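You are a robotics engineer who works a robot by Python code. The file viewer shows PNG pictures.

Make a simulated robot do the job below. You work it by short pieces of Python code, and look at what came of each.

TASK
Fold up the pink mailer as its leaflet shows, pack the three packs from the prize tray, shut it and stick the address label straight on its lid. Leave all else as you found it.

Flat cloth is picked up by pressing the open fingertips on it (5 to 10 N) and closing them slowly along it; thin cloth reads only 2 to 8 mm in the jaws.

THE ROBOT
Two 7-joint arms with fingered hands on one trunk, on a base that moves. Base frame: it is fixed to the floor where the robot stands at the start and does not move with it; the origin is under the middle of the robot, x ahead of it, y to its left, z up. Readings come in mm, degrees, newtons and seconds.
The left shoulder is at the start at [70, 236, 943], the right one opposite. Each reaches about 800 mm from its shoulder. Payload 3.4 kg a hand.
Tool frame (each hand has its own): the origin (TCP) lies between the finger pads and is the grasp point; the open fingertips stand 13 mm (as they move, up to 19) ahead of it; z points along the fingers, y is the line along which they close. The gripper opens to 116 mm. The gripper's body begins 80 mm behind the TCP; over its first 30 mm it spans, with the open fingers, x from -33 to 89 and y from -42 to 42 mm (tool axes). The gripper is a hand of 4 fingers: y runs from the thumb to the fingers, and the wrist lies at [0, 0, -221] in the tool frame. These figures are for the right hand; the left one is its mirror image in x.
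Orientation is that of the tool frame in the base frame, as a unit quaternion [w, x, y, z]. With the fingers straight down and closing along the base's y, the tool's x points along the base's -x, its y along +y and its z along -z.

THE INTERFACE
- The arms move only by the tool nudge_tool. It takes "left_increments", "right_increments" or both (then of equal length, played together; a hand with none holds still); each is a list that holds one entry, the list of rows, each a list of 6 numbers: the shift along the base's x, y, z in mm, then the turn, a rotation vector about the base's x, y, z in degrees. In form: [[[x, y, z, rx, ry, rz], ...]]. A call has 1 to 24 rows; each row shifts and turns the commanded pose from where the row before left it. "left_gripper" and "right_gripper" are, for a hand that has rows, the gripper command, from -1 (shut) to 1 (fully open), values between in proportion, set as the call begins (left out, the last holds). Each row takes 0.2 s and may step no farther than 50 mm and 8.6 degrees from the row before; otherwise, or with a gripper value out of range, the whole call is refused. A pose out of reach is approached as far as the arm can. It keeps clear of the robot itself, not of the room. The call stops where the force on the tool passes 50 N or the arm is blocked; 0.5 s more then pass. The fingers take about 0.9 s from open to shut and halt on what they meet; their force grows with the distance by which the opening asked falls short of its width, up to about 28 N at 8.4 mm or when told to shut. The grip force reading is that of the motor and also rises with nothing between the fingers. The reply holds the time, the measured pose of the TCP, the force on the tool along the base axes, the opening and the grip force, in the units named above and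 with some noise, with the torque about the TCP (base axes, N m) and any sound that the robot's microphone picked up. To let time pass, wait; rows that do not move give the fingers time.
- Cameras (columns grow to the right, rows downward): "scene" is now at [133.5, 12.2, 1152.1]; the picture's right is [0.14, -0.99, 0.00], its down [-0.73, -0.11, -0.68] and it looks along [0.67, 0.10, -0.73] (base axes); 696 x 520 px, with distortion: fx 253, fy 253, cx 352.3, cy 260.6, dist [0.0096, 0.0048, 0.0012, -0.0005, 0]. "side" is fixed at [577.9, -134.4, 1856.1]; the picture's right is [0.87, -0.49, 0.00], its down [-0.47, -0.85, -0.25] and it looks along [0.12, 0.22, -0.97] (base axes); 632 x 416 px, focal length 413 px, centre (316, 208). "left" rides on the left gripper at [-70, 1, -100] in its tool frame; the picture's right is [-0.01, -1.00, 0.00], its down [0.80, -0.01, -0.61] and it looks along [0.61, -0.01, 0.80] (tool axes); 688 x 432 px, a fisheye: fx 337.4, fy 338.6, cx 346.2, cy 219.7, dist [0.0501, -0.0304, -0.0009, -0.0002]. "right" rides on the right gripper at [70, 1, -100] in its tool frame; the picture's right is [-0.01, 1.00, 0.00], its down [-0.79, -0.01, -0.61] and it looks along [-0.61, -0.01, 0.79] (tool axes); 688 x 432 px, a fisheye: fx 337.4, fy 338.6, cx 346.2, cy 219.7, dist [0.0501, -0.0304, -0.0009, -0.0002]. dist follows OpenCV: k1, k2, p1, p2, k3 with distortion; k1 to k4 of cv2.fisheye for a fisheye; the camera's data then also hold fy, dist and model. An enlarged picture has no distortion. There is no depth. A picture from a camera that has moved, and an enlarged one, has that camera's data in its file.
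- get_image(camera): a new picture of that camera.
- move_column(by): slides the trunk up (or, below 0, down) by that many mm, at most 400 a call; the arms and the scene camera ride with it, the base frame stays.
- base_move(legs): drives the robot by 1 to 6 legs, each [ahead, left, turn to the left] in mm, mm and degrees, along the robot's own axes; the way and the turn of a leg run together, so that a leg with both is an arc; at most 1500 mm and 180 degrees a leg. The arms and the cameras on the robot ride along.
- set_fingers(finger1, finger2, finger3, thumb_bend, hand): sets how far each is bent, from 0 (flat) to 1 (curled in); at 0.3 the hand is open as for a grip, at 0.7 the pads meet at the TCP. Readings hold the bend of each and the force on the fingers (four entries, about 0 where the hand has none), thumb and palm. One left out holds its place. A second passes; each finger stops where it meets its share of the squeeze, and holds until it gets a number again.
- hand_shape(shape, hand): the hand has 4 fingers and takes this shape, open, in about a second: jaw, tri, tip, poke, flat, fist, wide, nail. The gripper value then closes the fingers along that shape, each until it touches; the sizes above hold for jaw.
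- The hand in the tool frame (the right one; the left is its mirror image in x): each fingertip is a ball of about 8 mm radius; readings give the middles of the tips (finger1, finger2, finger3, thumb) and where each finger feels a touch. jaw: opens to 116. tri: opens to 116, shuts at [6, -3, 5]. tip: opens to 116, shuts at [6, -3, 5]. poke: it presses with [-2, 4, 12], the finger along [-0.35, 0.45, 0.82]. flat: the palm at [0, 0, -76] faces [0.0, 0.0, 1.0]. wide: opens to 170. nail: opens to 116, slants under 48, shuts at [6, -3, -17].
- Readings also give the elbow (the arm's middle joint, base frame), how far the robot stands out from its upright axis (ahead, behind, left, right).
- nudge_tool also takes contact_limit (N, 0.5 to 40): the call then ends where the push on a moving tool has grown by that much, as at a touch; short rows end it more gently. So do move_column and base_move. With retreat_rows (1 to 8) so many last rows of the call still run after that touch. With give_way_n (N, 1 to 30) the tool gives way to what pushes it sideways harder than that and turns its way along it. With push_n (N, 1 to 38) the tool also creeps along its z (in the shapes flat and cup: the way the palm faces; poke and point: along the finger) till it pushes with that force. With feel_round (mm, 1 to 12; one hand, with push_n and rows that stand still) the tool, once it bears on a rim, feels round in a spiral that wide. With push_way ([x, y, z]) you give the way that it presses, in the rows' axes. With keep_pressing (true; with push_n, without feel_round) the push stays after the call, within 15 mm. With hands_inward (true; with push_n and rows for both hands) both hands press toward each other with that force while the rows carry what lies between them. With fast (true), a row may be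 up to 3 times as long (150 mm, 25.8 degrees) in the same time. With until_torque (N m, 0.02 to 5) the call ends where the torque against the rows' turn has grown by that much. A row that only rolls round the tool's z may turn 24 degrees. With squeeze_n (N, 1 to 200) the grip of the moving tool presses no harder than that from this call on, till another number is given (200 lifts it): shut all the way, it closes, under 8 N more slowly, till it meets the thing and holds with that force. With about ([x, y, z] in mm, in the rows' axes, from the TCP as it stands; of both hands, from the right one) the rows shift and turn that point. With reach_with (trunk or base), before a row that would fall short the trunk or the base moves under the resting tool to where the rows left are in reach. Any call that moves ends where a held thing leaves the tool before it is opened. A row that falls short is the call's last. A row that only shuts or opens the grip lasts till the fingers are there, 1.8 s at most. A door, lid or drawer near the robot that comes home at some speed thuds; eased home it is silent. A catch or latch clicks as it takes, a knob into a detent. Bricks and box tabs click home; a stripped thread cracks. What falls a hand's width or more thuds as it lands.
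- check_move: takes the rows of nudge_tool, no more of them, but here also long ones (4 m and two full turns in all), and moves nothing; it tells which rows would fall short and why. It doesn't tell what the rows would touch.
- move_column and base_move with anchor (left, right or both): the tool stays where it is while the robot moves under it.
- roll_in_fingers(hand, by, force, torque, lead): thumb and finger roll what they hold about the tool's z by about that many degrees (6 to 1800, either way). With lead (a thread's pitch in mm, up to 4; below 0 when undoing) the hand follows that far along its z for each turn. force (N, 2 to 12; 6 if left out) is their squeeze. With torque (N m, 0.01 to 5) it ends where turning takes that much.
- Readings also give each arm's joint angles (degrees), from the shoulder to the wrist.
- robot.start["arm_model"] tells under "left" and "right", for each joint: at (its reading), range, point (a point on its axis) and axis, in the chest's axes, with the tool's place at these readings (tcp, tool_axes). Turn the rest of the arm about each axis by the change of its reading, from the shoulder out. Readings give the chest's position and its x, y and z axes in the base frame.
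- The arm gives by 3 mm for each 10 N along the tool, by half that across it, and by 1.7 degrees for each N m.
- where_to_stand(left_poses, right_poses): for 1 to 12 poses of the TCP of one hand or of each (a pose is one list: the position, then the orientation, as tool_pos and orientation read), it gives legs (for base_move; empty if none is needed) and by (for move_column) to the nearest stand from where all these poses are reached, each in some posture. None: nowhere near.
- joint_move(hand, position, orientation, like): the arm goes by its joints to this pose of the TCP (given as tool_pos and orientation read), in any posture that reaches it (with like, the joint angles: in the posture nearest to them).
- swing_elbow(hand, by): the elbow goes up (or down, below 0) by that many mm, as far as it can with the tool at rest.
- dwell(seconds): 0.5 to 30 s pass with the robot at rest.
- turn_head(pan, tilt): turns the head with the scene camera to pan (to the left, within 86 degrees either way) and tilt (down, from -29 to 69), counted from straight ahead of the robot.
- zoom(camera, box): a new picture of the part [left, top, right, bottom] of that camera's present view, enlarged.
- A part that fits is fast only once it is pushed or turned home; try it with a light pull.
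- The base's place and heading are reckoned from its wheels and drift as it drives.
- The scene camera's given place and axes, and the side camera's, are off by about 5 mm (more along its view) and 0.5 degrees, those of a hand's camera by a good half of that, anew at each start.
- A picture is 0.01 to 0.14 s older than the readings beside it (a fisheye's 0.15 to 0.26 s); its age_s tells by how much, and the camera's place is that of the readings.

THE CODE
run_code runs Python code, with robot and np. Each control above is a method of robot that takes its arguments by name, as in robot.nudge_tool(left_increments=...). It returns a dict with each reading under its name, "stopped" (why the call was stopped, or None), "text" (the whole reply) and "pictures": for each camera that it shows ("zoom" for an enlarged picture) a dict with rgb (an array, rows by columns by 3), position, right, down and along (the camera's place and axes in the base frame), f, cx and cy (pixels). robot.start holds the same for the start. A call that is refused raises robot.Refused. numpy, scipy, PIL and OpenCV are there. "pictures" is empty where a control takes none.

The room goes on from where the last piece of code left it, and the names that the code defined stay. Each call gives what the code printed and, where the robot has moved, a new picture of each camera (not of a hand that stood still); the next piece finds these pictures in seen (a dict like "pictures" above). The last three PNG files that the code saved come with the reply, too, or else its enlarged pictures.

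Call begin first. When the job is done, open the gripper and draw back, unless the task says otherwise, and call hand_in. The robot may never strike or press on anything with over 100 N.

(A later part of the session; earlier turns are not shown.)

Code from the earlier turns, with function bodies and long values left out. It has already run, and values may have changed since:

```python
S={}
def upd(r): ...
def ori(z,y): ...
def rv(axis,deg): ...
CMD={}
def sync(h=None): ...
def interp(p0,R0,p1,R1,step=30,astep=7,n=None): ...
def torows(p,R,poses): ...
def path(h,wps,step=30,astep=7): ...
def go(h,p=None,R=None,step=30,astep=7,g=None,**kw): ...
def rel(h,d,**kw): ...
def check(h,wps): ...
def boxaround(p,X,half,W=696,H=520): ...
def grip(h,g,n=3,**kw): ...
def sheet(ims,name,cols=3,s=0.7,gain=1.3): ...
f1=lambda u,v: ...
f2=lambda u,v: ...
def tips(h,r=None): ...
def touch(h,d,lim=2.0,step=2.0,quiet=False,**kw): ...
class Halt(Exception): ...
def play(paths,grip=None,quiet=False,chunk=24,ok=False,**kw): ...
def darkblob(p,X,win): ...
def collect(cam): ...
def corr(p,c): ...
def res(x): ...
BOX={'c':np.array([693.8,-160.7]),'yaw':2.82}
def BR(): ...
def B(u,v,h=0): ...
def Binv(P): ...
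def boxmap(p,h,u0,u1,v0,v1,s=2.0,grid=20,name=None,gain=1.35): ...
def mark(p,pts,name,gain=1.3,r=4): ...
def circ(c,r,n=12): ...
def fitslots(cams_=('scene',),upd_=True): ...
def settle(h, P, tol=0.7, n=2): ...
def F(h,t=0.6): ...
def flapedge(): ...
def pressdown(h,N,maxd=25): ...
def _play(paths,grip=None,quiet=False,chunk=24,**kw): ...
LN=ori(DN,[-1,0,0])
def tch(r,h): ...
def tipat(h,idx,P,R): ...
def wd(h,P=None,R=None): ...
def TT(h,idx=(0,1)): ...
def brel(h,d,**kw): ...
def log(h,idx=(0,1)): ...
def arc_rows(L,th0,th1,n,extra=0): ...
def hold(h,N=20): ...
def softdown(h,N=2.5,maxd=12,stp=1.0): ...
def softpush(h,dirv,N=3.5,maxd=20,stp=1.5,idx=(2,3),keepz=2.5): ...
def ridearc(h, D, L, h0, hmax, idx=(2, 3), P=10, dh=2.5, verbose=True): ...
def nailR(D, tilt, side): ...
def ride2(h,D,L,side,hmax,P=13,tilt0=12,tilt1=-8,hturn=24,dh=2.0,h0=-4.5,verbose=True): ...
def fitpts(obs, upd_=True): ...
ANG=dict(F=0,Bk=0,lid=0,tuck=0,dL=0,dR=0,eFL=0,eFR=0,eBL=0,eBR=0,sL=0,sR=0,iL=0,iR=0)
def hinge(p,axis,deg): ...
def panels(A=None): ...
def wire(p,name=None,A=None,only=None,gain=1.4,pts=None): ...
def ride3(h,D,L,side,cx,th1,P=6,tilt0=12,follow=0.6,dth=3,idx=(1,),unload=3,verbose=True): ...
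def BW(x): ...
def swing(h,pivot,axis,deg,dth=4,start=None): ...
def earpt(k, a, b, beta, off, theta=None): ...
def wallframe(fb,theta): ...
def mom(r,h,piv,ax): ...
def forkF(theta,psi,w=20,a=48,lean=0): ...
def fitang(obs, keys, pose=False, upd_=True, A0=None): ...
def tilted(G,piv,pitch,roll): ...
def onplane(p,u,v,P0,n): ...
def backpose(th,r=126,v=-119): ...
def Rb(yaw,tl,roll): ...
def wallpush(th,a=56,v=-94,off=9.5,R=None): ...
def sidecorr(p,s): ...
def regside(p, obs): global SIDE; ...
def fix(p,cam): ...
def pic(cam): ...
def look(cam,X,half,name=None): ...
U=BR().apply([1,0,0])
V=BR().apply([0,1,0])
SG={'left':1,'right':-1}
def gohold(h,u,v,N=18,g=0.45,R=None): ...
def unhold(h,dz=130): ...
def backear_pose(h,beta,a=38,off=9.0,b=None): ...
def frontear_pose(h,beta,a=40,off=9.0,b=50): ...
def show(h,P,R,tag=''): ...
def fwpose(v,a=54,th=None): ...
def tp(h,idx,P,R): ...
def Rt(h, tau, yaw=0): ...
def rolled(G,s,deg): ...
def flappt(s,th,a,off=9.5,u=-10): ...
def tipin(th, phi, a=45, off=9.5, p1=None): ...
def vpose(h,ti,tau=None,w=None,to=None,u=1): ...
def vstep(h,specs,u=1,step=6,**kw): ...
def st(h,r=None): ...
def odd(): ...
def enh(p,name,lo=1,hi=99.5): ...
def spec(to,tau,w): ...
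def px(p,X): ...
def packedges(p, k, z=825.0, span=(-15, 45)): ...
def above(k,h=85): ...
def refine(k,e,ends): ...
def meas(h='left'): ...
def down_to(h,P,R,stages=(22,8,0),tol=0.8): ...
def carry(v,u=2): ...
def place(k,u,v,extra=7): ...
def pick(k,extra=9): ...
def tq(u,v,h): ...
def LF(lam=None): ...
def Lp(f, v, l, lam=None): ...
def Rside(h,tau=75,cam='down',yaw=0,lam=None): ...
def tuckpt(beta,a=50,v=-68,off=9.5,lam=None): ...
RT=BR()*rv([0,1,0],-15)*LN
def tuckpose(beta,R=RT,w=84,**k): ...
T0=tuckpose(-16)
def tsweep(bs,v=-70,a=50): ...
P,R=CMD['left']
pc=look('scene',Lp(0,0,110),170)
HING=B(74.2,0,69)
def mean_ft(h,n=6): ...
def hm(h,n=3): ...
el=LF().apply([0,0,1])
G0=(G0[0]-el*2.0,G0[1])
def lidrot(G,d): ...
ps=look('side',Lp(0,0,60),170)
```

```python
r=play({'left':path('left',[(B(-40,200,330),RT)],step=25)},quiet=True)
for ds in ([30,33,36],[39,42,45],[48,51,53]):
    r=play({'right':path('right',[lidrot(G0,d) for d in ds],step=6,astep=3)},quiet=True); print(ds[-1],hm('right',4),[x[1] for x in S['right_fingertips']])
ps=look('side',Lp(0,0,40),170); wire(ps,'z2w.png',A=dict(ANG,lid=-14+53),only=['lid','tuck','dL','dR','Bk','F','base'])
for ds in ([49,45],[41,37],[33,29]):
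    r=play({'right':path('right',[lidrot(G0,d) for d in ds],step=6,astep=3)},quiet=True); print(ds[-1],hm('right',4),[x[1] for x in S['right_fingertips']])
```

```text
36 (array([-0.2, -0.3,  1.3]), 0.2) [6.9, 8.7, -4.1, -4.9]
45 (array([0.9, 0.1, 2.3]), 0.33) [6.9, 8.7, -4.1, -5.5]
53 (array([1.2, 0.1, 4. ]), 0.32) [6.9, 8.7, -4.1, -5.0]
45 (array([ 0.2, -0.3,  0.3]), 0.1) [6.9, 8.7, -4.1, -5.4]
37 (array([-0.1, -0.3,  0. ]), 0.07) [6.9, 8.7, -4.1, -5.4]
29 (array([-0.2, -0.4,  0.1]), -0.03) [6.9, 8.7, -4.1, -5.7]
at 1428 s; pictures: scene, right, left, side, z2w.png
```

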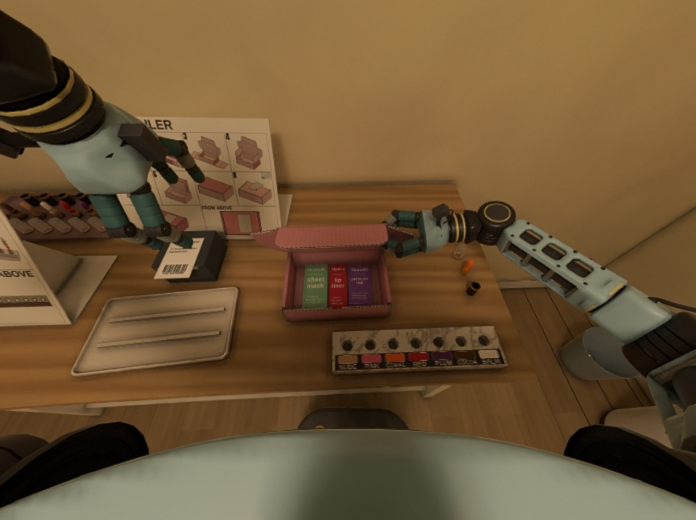

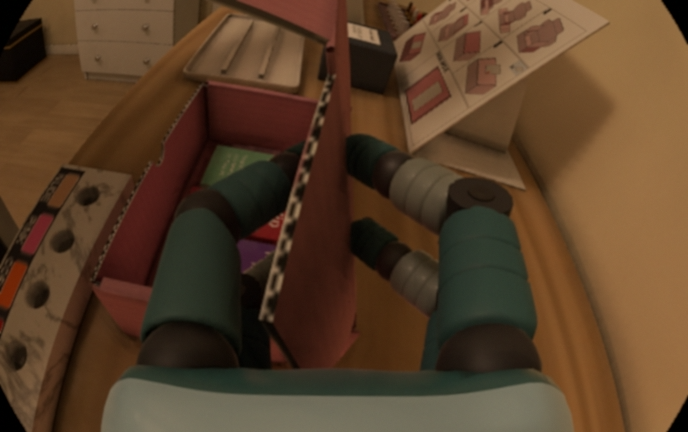

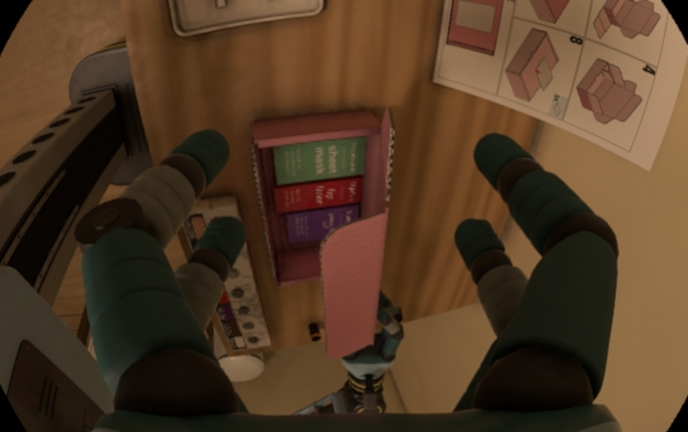

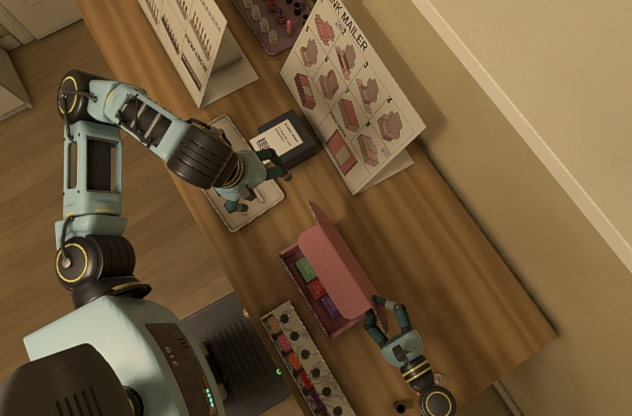

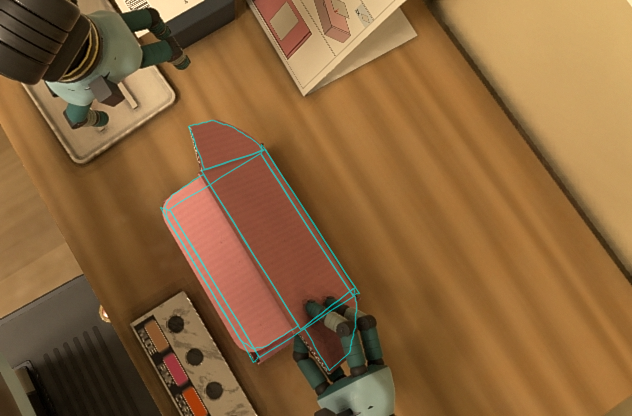

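```python
G=lidrot((G0[0]+el*2,G0[1]),31)
r=play({'right':path('right',[G],step=4,astep=2)},quiet=True)
grip('right',60/58-1,n=4,quiet=True,ok=True)
z=G[1].apply([0,0,1])
r=play({'right':path('right',[(G[0]-z*105,G[1])],step=15)},quiet=True); upd(robot.dwell(seconds=0.5))
LAM=-17; ANG['lid']=16.2; ANG['dR']=12
pr=pic('right'); wire(pr,'rw.png',only=['lid','tuck','dL','dR','Bk','F','base'])
ps=look('side',Lp(0,0,60),170); wire(ps,'z2w.png',only=['lid','tuck','dL','dR','Bk','F','base'])
def tuckpinch(h,v,yaw,mis=15,a=42,beta=62):
    TF=LF()*rv([0,1,0],-beta)      # tuck frame: z along tuck, x outer normal
    R=TF*rv([1,0,0],-SG[h]*yaw)*rv([0,1,0],mis)*LN
    return (tuckpt(beta,a=a,v=v,off=0)-R.apply([0,0,3]),R)
for h,v in (('left',-25),('right',25)):
    for yaw in (30,45,60):
        G=tuckpinch(h,v,yaw); show(h,*G,'%s %d'%(h,yaw))
print(S['chest position'])
```

```text
left 30 B [-11.6 -23.6 216.4] z [ 0.8 -0.5 -0.4] y [-0.4  0.1 -0.9] x [-0.5 -0.9  0.1] wd 214.0
left 45 B [-11.1 -23.  216.4] z [ 0.7 -0.7 -0.4] y [-0.4  0.2 -0.9] x [-0.7 -0.7  0.1] wd 220.0
left 60 B [-10.6 -22.5 216.2] z [ 0.5 -0.8 -0.3] y [-0.3  0.2 -0.9] x [-0.8 -0.5  0.2] wd 253.0
right 30 B [-11.6  23.6 216.4] z [ 0.8  0.5 -0.4] y [-0.4 -0.1 -0.9] x [ 0.5 -0.8 -0.1] wd 259.0
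right 45 B [-11.1  23.  216.4] z [ 0.6  0.7 -0.4] y [-0.4 -0.2 -0.9] x [ 0.7 -0.7 -0.1] wd 260.0
right 60 B [-10.6  22.5 216.2] z [ 0.4  0.8 -0.3] y [-0.3 -0.2 -0.9] x [ 0.9 -0.5 -0.2] wd 287.0
[219.9, -110.5, 1163.9]
at 1433 s; pictures: scene, right, side, rw.png, z2w.png
```

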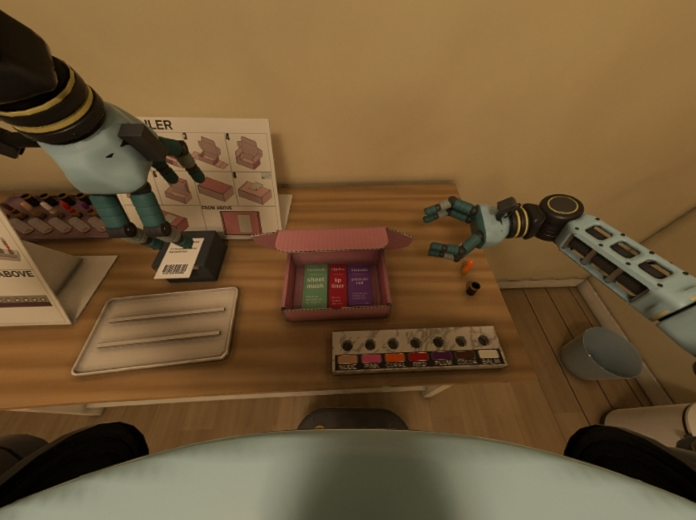

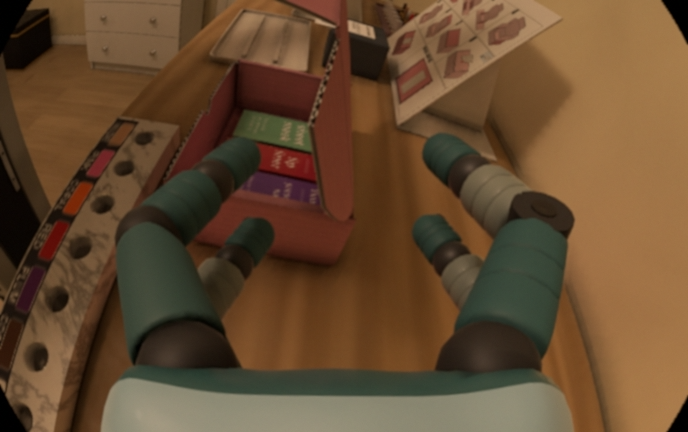

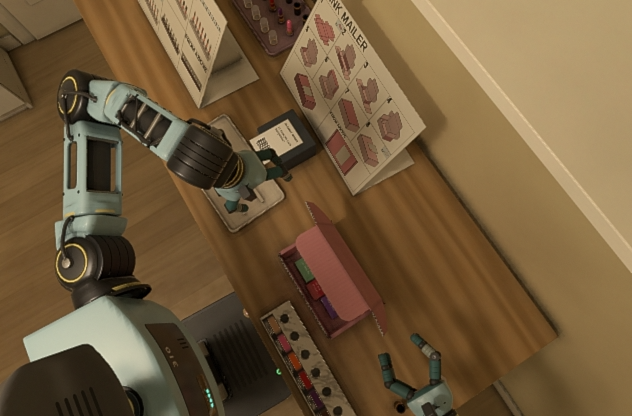

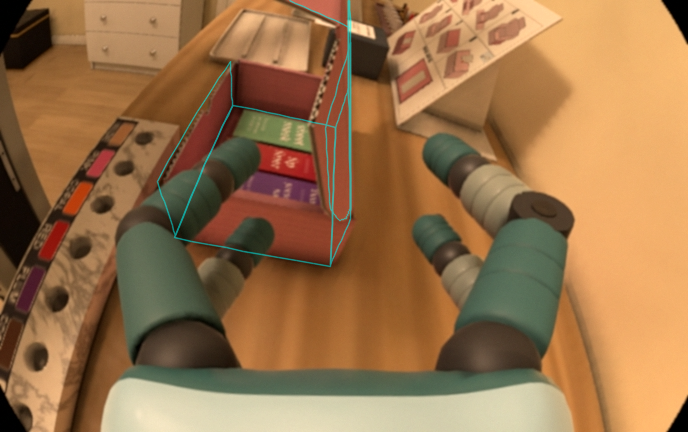

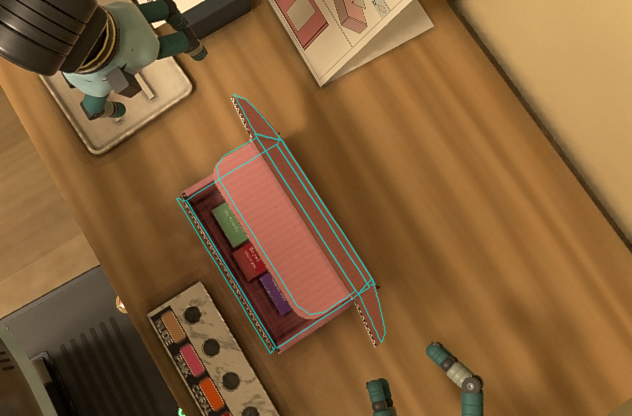

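```python
LAM=-17.5; ANG['lid']=16.7; ANG['dR']=17
upd(robot.move_column(by=100)); sync()
GT=tuckpinch('left',-25,42,mis=22); zt=GT[1].apply([0,0,1]); show('left',*GT)
wl=[(B(-90,120,340),GT[1]),(GT[0]-zt*70,GT[1])]
check('left',wl+[GT])
def dustpt(s,beta,a=44,l=88,off=9.5,lam=None):
    b=np.radians(beta)
    return Lp(a*np.sin(b)-off*np.cos(b),s*(104.5+a*np.cos(b)+off*np.sin(b)),l,lam)
def dustpose(h,beta,w=70,tau=78,yaw=0,**k):
    R=Rside(h,tau,'up',yaw=yaw*SG[h])     # yaw>0: wrist toward the front
    return (dustpt(SG[h],beta,**k)-R.apply([0,w/2+8,5]),R)
for b in (0,45,95): show('right',*dustpose('right',b),b)
check('right',[dustpose('right',b) for b in (0,45,95)])
```

```text
B [-12.4 -23.1 215.9] z [ 0.6 -0.6 -0.5] y [-0.5  0.2 -0.9] x [-0.6 -0.8  0.1] wd 258.0
left left hand would fall short: row 1, 2, 3 (row 1: joint 4 at its end (1 is at the shoulder); short by 94.0 mm and 43.0 degrees; another posture of the arm reaches the last pose; with reach_with the robot looks for a place from which the rows are in reach)
left fingertips at the last pose, as now bent (base frame): [[619.0, -75.0, 970.0], [596.0, -104.0, 974.0], [640.0, -127.0, 1060.0], [664.0, -99.0, 1055.0]]
0 B [  15.5 -153.4  143.8] z [ 0.   1.  -0.2] y [0.9 0.  0.3] x [-0.3  0.2  0.9] wd 472.0
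45 B [ -16.9 -147.2  133.7] z [ 0.   1.  -0.2] y [0.9 0.  0.3] x [-0.3  0.2  0.9] wd 452.0
95 B [ -36.2 -115.   127.6] z [ 0.   1.  -0.2] y [0.9 0.  0.3] x [-0.3  0.2  0.9] wd 436.0
right every row is in reach
right fingertips at the last pose, as now bent (base frame): [[640.0, -181.0, 957.0], [651.0, -189.0, 921.0], [580.0, -193.0, 899.0], [568.0, -184.0, 933.0]]
at 1435 s; pictures: scene, right, left, side
```

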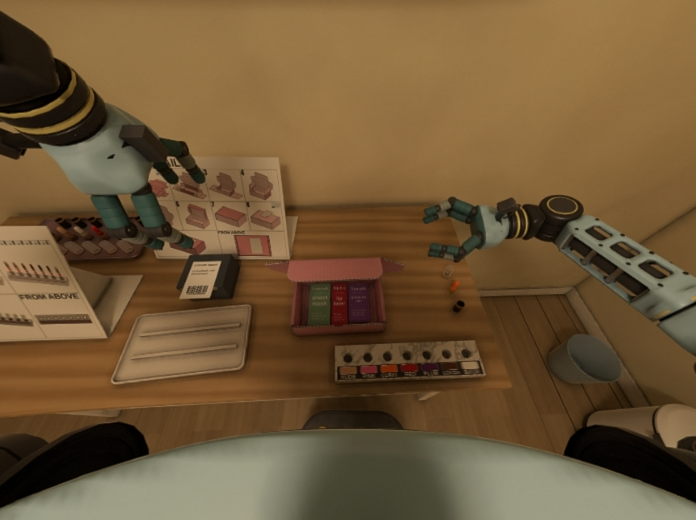

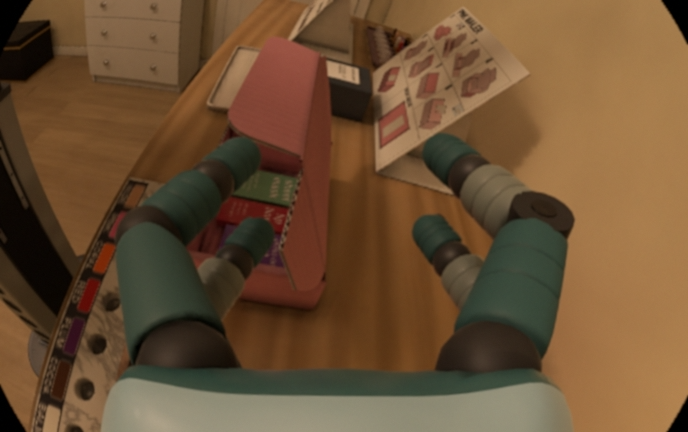

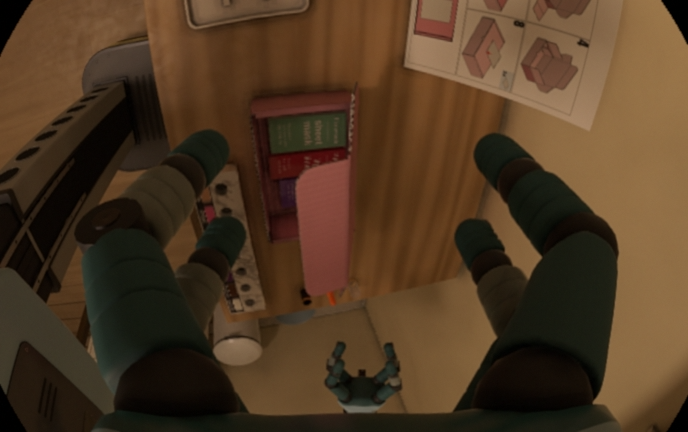

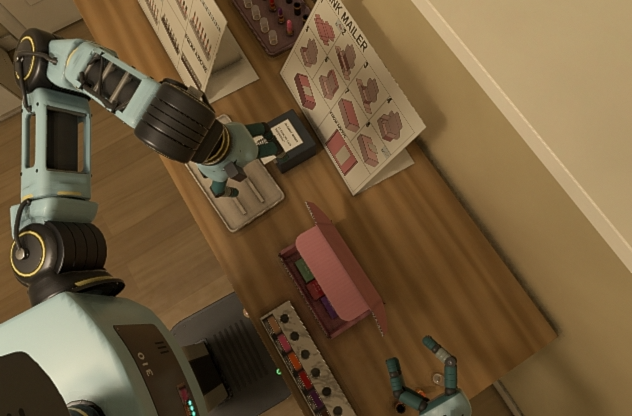

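```python
upd(robot.move_column(by=60)); sync()
wl=[(B(-5,200,330),Rotation_mid:=RT),(GT[0]+V*185+[0,0,30],GT[1]),(GT[0]+V*165,GT[1])]
for w_ in wl: show('left',*w_)
show('left',GT[0]+V*80,GT[1])
check('left',wl+[(GT[0]+V*80,GT[1]),GT])
check('right',[dustpose('right',b) for b in (0,45,95)]); show('right',*dustpose('right',0))
```

```text
B [ -5. 200. 330.] z [ 0.3  0.  -1. ] y [-1.  -0.  -0.3] x [ 0. -1.  0.] wd 281.0
 B [-12.4 161.9 245.9] z [ 0.6 -0.6 -0.5] y [-0.5  0.2 -0.9] x [-0.6 -0.8  0.1] wd 272.0
 B [-12.4 141.9 215.9] z [ 0.6 -0.6 -0.5] y [-0.5  0.2 -0.9] x [-0.6 -0.8  0.1] wd 287.0
 B [-12.4  56.9 215.9] z [ 0.6 -0.6 -0.5] y [-0.5  0.2 -0.9] x [-0.6 -0.8  0.1] wd 280.0
left left hand would fall short: row 2 (row 2: joint 4 at its end (1 is at the shoulder); short by 61.0 mm and 39.0 degrees; another posture of the arm reaches the last pose; with reach_with the robot looks for a place from which the rows are in reach)
left fingertips at the last pose, as now bent (base frame): [[620.0, -76.0, 969.0], [596.0, -105.0, 973.0], [641.0, -128.0, 1059.0], [665.0, -100.0, 1054.0]]
right every row is in reach
right fingertips at the last pose, as now bent (base frame): [[639.0, -181.0, 956.0], [650.0, -188.0, 921.0], [579.0, -192.0, 898.0], [567.0, -184.0, 932.0]]
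 B [  15.5 -153.4  143.8] z [ 0.   1.  -0.2] y [0.9 0.  0.3] x [-0.3  0.2  0.9] wd 511.0
at 1436 s; pictures: scene, right, left, side
```

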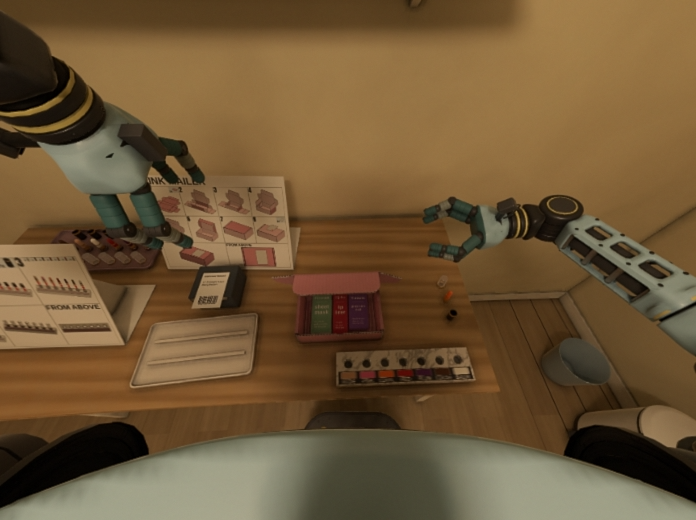

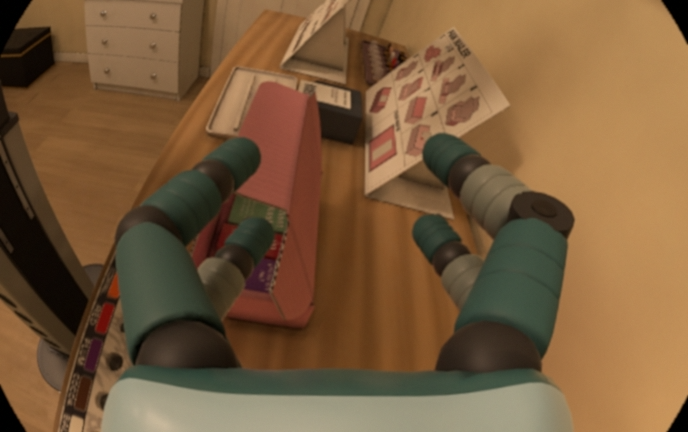

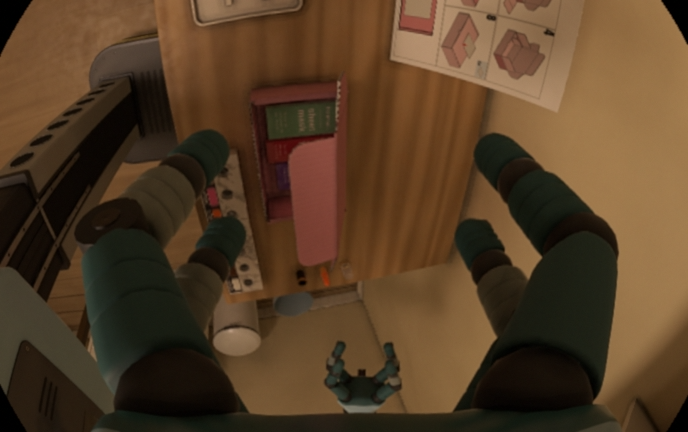

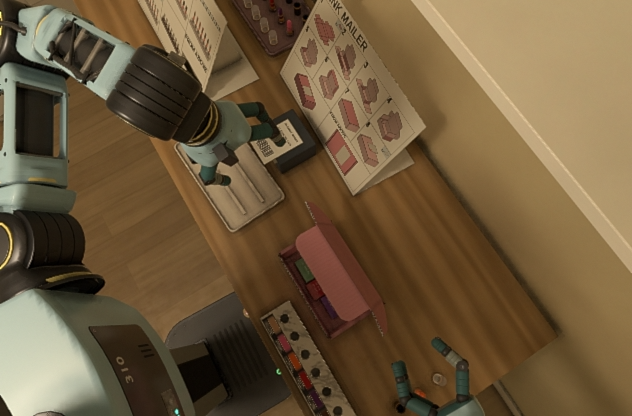

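```python
wl=[(B(10,215,270),RT),(GT[0]+V*215+U*15,GT[1]),(GT[0]+V*165,GT[1])]
import io,contextlib
def okpath(h,wps):
    f=io.StringIO()
    with contextlib.redirect_stdout(f): check(h,wps)
    t=f.getvalue(); print(t.split('\n')[0][:330]); return 'every row is in reach' in t
if okpath('left',wl+[(GT[0]+V*80,GT[1]),GT]):
    r=play({'left':path('left',wl,step=22,astep=6)},grip={'left':60/58-1},quiet=True); upd(robot.dwell(seconds=0.5))
    print(np.round(Binv(meas('left')),1),S['chest position'])
    pl=pic('left'); wire(pl,'lw.png',only=['lid','tuck','dL','dR','Bk','F','base'])
```

```text
left every row is in reach
[-13.  141.2 218.9] [220.0, -110.0, 1317.9]
at 1443 s; pictures: scene, left, side, lw.png
```

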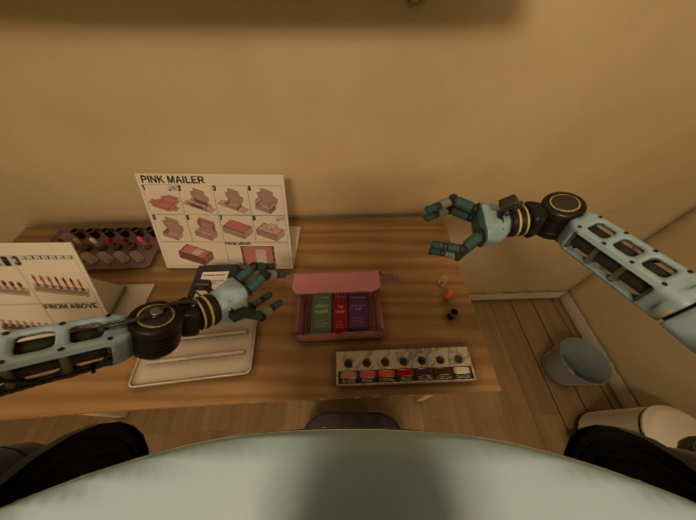

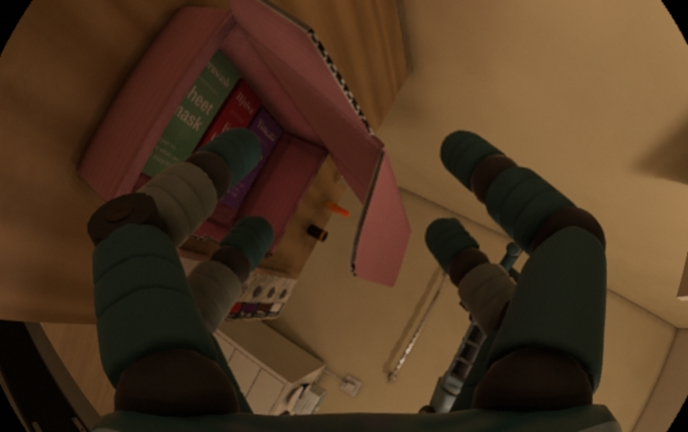

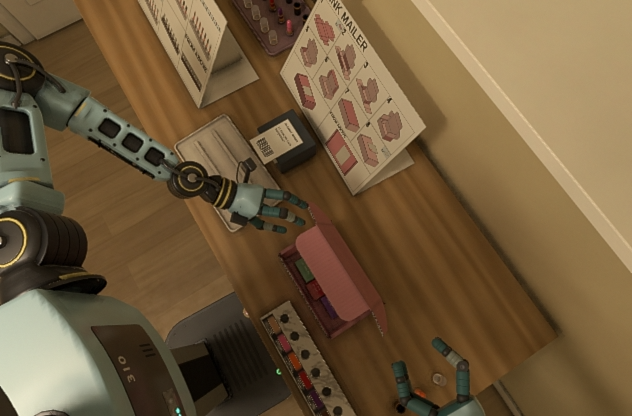

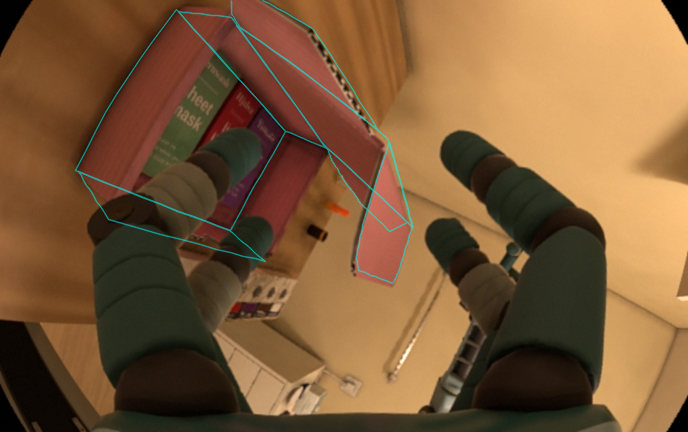

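```python
off=CMD['left'][0]-meas('left')
r=play({'left':path('left',[(GT[0]+V*70+off,GT[1])],step=15)},quiet=True); F('left')
r=play({'left':path('left',[(GT[0]+off,GT[1])],step=15)},quiet=True); settle('left',GT[0]); F('left')
grip('left',-1,n=6,squeeze_n=200,quiet=True); F('left'); print(S['left_fingertips'])
D0r=dustpose('right',-6); zr=D0r[1].apply([0,0,1])
r=play({'right':path('right',[(D0r[0]-zr*70+[0,0,30],D0r[1]),(D0r[0]-zr*45,D0r[1])],step=20)},grip={'right':70/58-1},quiet=True); upd(robot.dwell(seconds=0.5))
print(np.round(Binv(meas('right')),1)); F('left')
pr=pic('right'); wire(pr,'rw.png',only=['lid','tuck','dL','dR','Bk','F','base'])
```

```text
left [ 625.9  -27.7 1014.8] F [-0.8, 0.2, 0.2] w 59.6 ff [0.0, 0.0, 0.1, 0.0, 0.1, 0.0]
left [ 629.1  -99.4 1015.1] F [-0.5, -1.0, 0.7] w 59.6 ff [0.1, 0.0, 0.0, 0.1, 0.0, 0.0]
left [ 628.8 -100.9 1015. ] F [-1.0, -1.2, 2.1] w 0.0 ff [24.9, 24.4, 25.7, 0.0, 25.9, 0.0]
[[-18.8, 9.2, 3.8], [18.9, 8.2, 4.1], [19.2, -5.0, 2.8], [-17.8, -4.1, 2.5]]
[  15.8 -195.6  154.9]
left [ 628.9 -100.4 1014.9] F [-1.0, -1.0, 1.4] w 0.0 ff [25.9, 25.2, 27.0, 0.0, 26.0, 0.0]
at 1460 s; pictures: scene, right, left, side, rw.png
```

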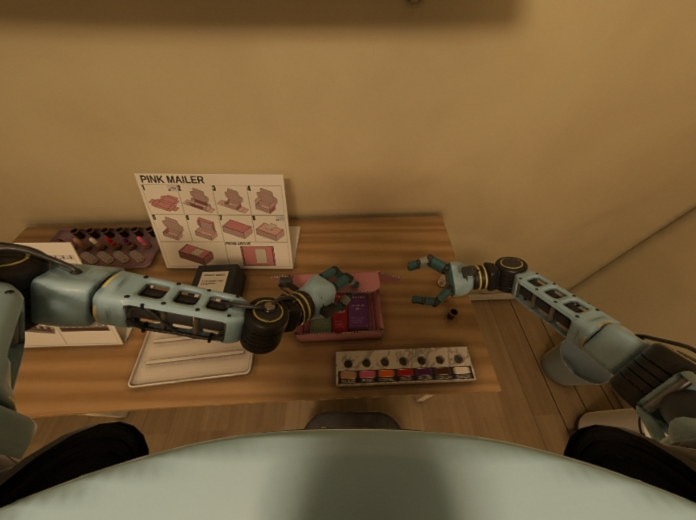

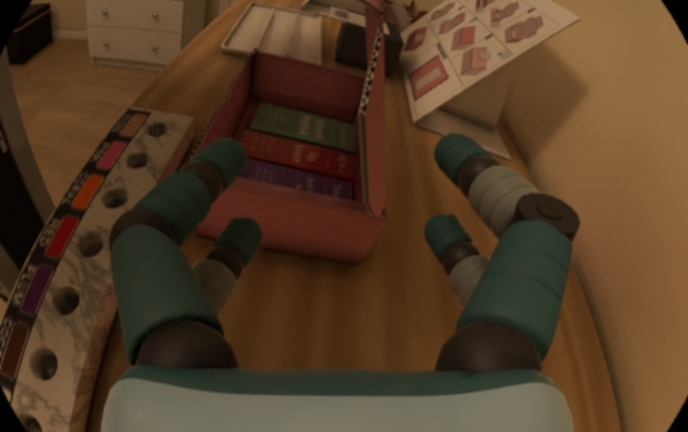

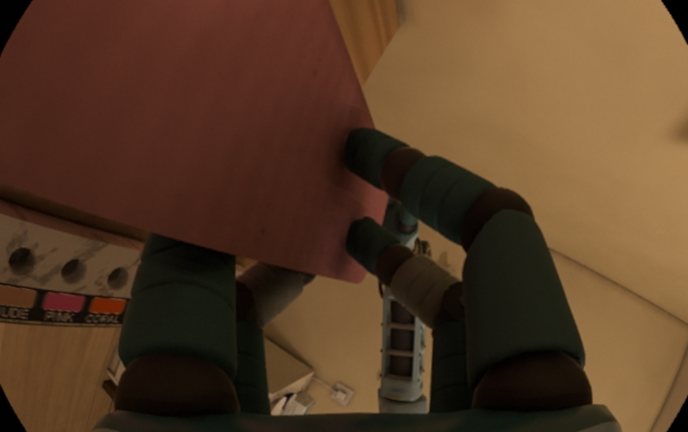

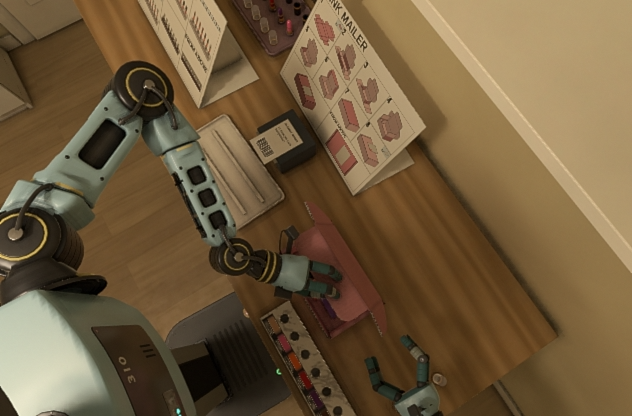

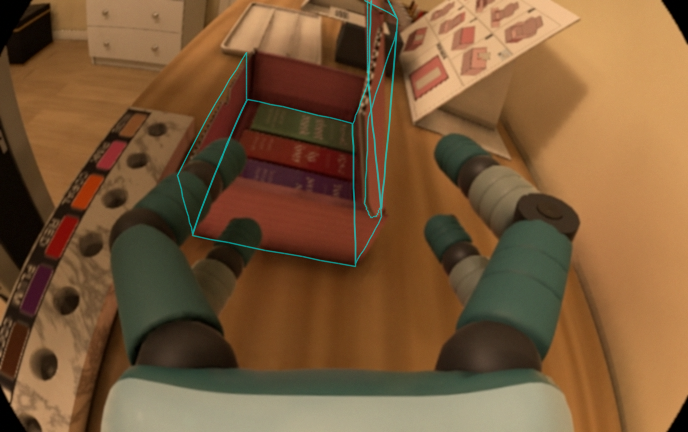

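```python
OT={'left':'right','right':'left'}
def dang(h):
    T=np.mean(tips(h)[:2],0); q=LF().inv().apply(T-Lp(0,SG[h]*104.5,0)); f,s_=-q[0],q[1]*SG[h]
    return np.degrees(np.arctan2(f,s_)+np.arcsin(9.5/np.hypot(f,s_))),np.hypot(f,s_),q[2]
def dsweep(h,bs,**k):
    off=CMD[h][0]-meas(h)
    r=play({h:path(h,[(dustpose(h,b,**k)[0]+off*0.7,dustpose(h,b,**k)[1]) for b in bs],step=8)},quiet=True,ok=True); upd(robot.dwell(seconds=0.5))
    print(bs[-1],np.round(dang(h)),'F',S[h+'_ft_force'],S[h+'_finger forces'][:5],'other',S[OT[h]+'_ft_force'],S[OT[h]+'_torque'],r['stopped'] or '')
r=play({'right':path('right',[D0r],step=10)},quiet=True)
for bs in ([4,14,24,34],[44,54,64],[74,84,90,96]): dsweep('right',bs)
pr=pic('right'); wire(pr,'rw.png',A=dict(ANG,dR=94),only=['lid','tuck','dL','dR','Bk','F','base'])
ps=look('side',Lp(0,0,40),170); wire(ps,'z2w.png',A=dict(ANG,dR=94),only=['lid','tuck','dL','dR','Bk','F','base'])
```

```text
34 [32. 46. 89.] F [1.7, -0.4, 0.0] [0.8, 0.3, 0.0, 0.0, 0.0] other [-0.2, -0.5, 1.0] [-0.18, -0.07, 0.02] 
64 [61. 44. 88.] F [3.2, -3.3, 1.7] [5.1, 0.0, 0.0, 0.0, 0.0] other [-1.5, 3.1, -0.1] [-0.25, -0.04, -0.09] 
96 [96. 47. 88.] F [-0.3, -0.7, -1.0] [2.1, 0.0, 0.0, 0.0, 0.0] other [-0.3, 2.6, 2.2] [-0.17, -0.06, -0.02]
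at 1468 s; pictures: scene, right, side, rw.png, z2w.png
```

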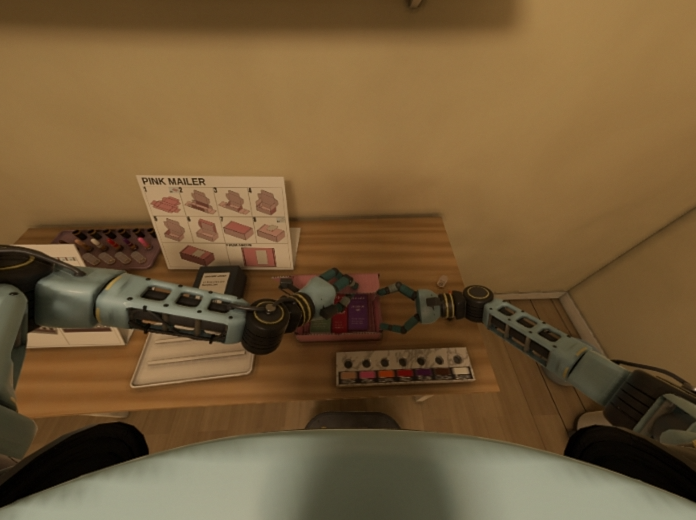

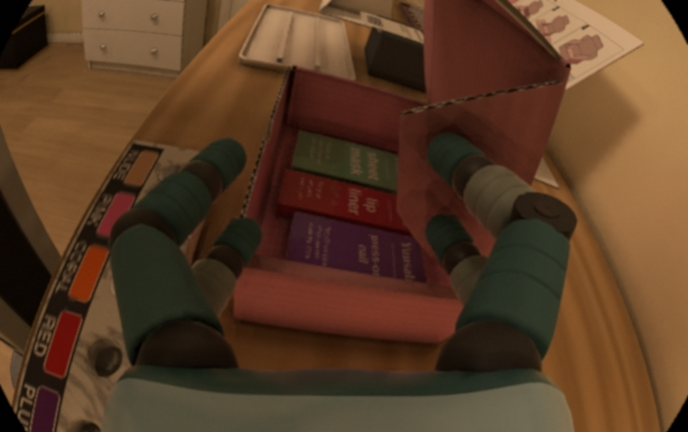

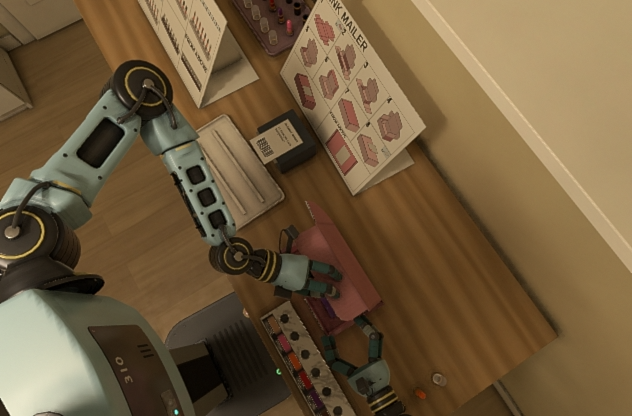

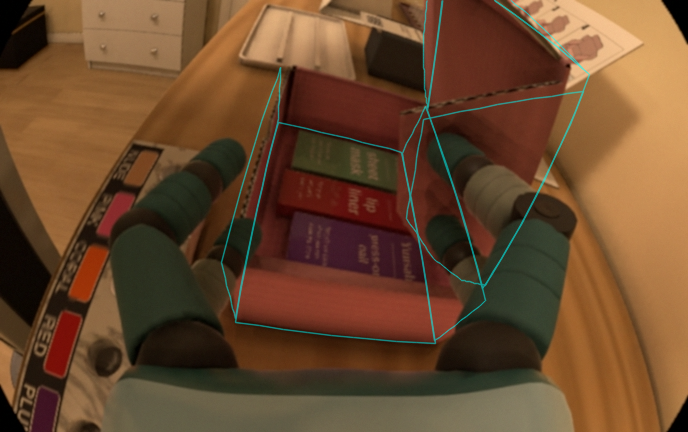

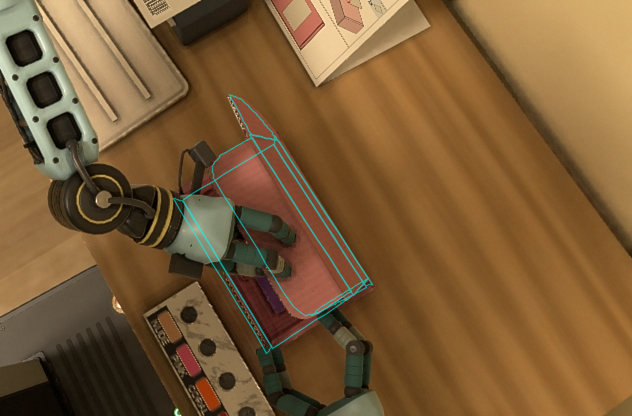

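```python
dsweep('right',[86,76,66,56,48])
P,R=CMD['right']
r=play({'right':path('right',[(P-zr*50,R)],step=15)},quiet=True)
grip('left',60/58-1,n=4,quiet=True,ok=True)
P,R=CMD['left']
r=play({'left':path('left',[(P+V*165,R),(P+V*215+U*15,R)],step=20)},quiet=True); upd(robot.dwell(seconds=0.5))
ANG['dR']=60
pr=pic('right'); wire(pr,'rw.png',only=['lid','tuck','dL','dR','Bk','F','base'])
pl=pic('left'); wire(pl,'lw.png',only=['lid','tuck','dL','dR','Bk','F','base'])
ps=look('side',Lp(0,0,40),170); wire(ps,'z2w.png',only=['lid','tuck','dL','dR','Bk','F','base'])
```

```text
48 [47. 44. 89.] F [-0.2, 0.1, 0.7] [0.1, 0.0, 0.0, 0.1, 0.1] other [-0.4, 1.4, 1.1] [-0.16, -0.13, 0.05]
at 1477 s; pictures: scene, right, left, side, rw.png, lw.png, z2w.png
```

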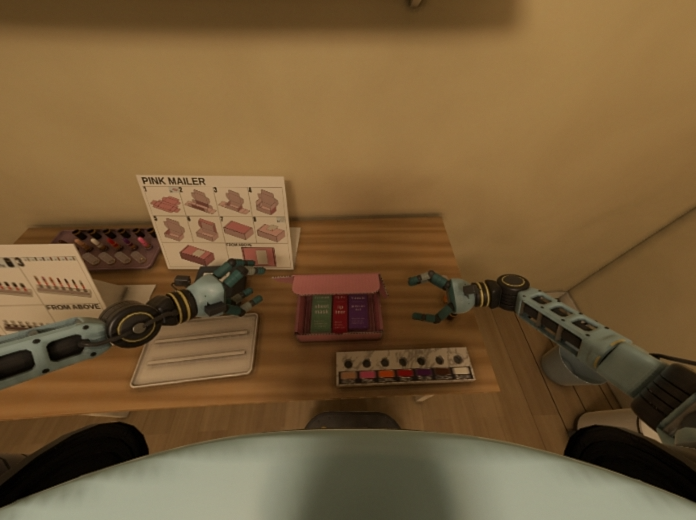

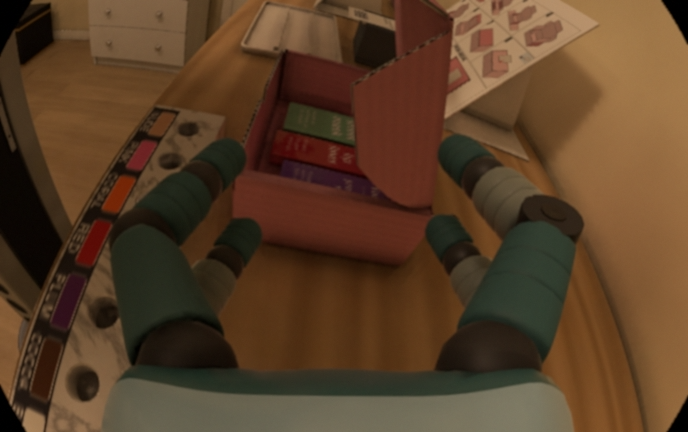

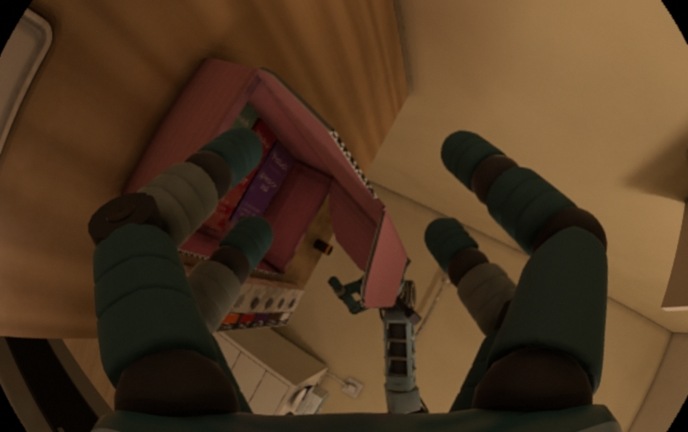

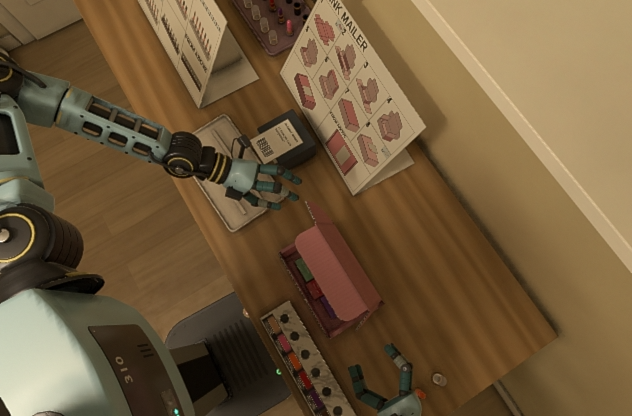

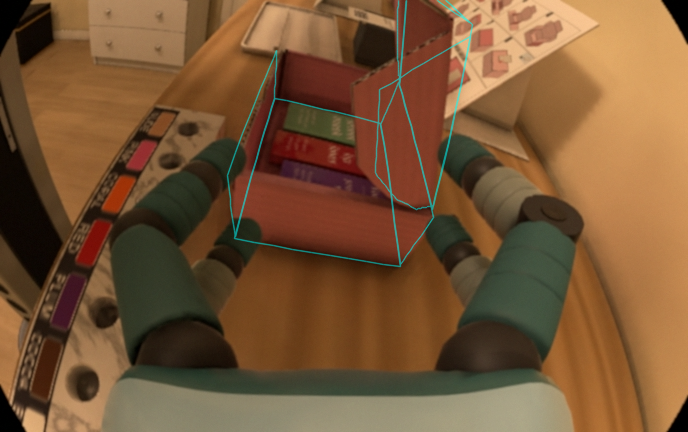

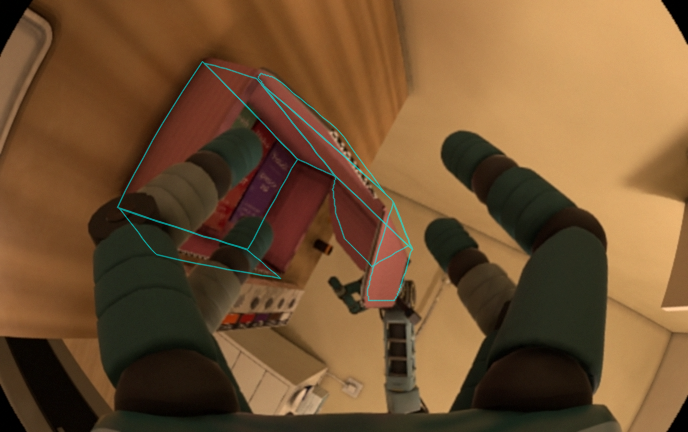

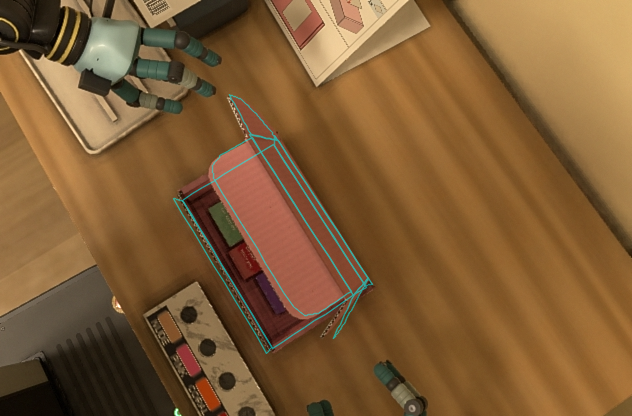

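```python
LAM=-21; ANG['lid']=20.2; ANG['dR']=63; BOX['c']=BOX['c']+[0.5,1.0]
D0l=dustpose('left',-18); zl=D0l[1].apply([0,0,1]); show('left',*D0l)
P,R=CMD['left']
wl=[(B(20,260,230),Rt('left',45)),(D0l[0]-zl*75+[0,0,20],D0l[1]),(D0l[0]-zl*45,D0l[1])]
okl=okpath('left',wl+[dustpose('left',b) for b in (-18,45,96)])
GT=tuckpinch('right',25,42,mis=22); zt=GT[1].apply([0,0,1]); show('right',*GT)
td=(LF()*rv([0,1,0],-62)).apply([0,0,1])
wr=[(B(-40,-230,220),Rt('right',60)),(GT[0]+td*50-V*190,GT[1]),(GT[0]+td*45-V*40,GT[1])]
for w_ in wr: show('right',*w_)
if okl: r=play({'left':path('left',wl,step=22,astep=7)},grip={'left':70/58-1},quiet=True)
if okpath('right',wr+[GT]):
    r=play({'right':path('right',wr,step=22,astep=7)},grip={'right':50/58-1},quiet=True); upd(robot.dwell(seconds=0.5))
    pr=pic('right'); wire(pr,'rw.png',only=['lid','tuck','dL','dR','Bk','F','base'])
pl=pic('left'); wire(pl,'lw.png',only=['lid','tuck','dL','dR','Bk','F','base'])
```

```text
B [ 23.3 148.3 144.8] z [ 0.1 -1.  -0.2] y [0.9 0.  0.4] x [ 0.3  0.2 -0.9] wd 507.0
left left hand would fall short: row 2, 3, 4, 5, 6 (row 2: joint 1 at its end (1 is at the shoulder); short by 41.0 mm and 50.0 degrees; another posture of the arm reaches the last pose; with reach_with the robot looks for a place from which the rows are in reach)
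 B [-21.2  23.1 210.4] z [ 0.6  0.7 -0.5] y [-0.4 -0.3 -0.9] x [ 0.7 -0.7 -0.1] wd 327.0
 B [ -40. -230.  220.] z [-0.   0.9 -0.5] y [-0.   0.5  0.9] x [-1. -0.  0.] wd 413.0
 B [ -70.8 -166.9  216.5] z [ 0.6  0.7 -0.5] y [-0.4 -0.3 -0.9] x [ 0.7 -0.7 -0.1] wd 262.0
 B [-65.9 -16.9 215.9] z [ 0.6  0.7 -0.5] y [-0.4 -0.3 -0.9] x [ 0.7 -0.7 -0.1] wd 281.0
right every row is in reach
at 1488 s; pictures: scene, right, side, rw.png, lw.png
```

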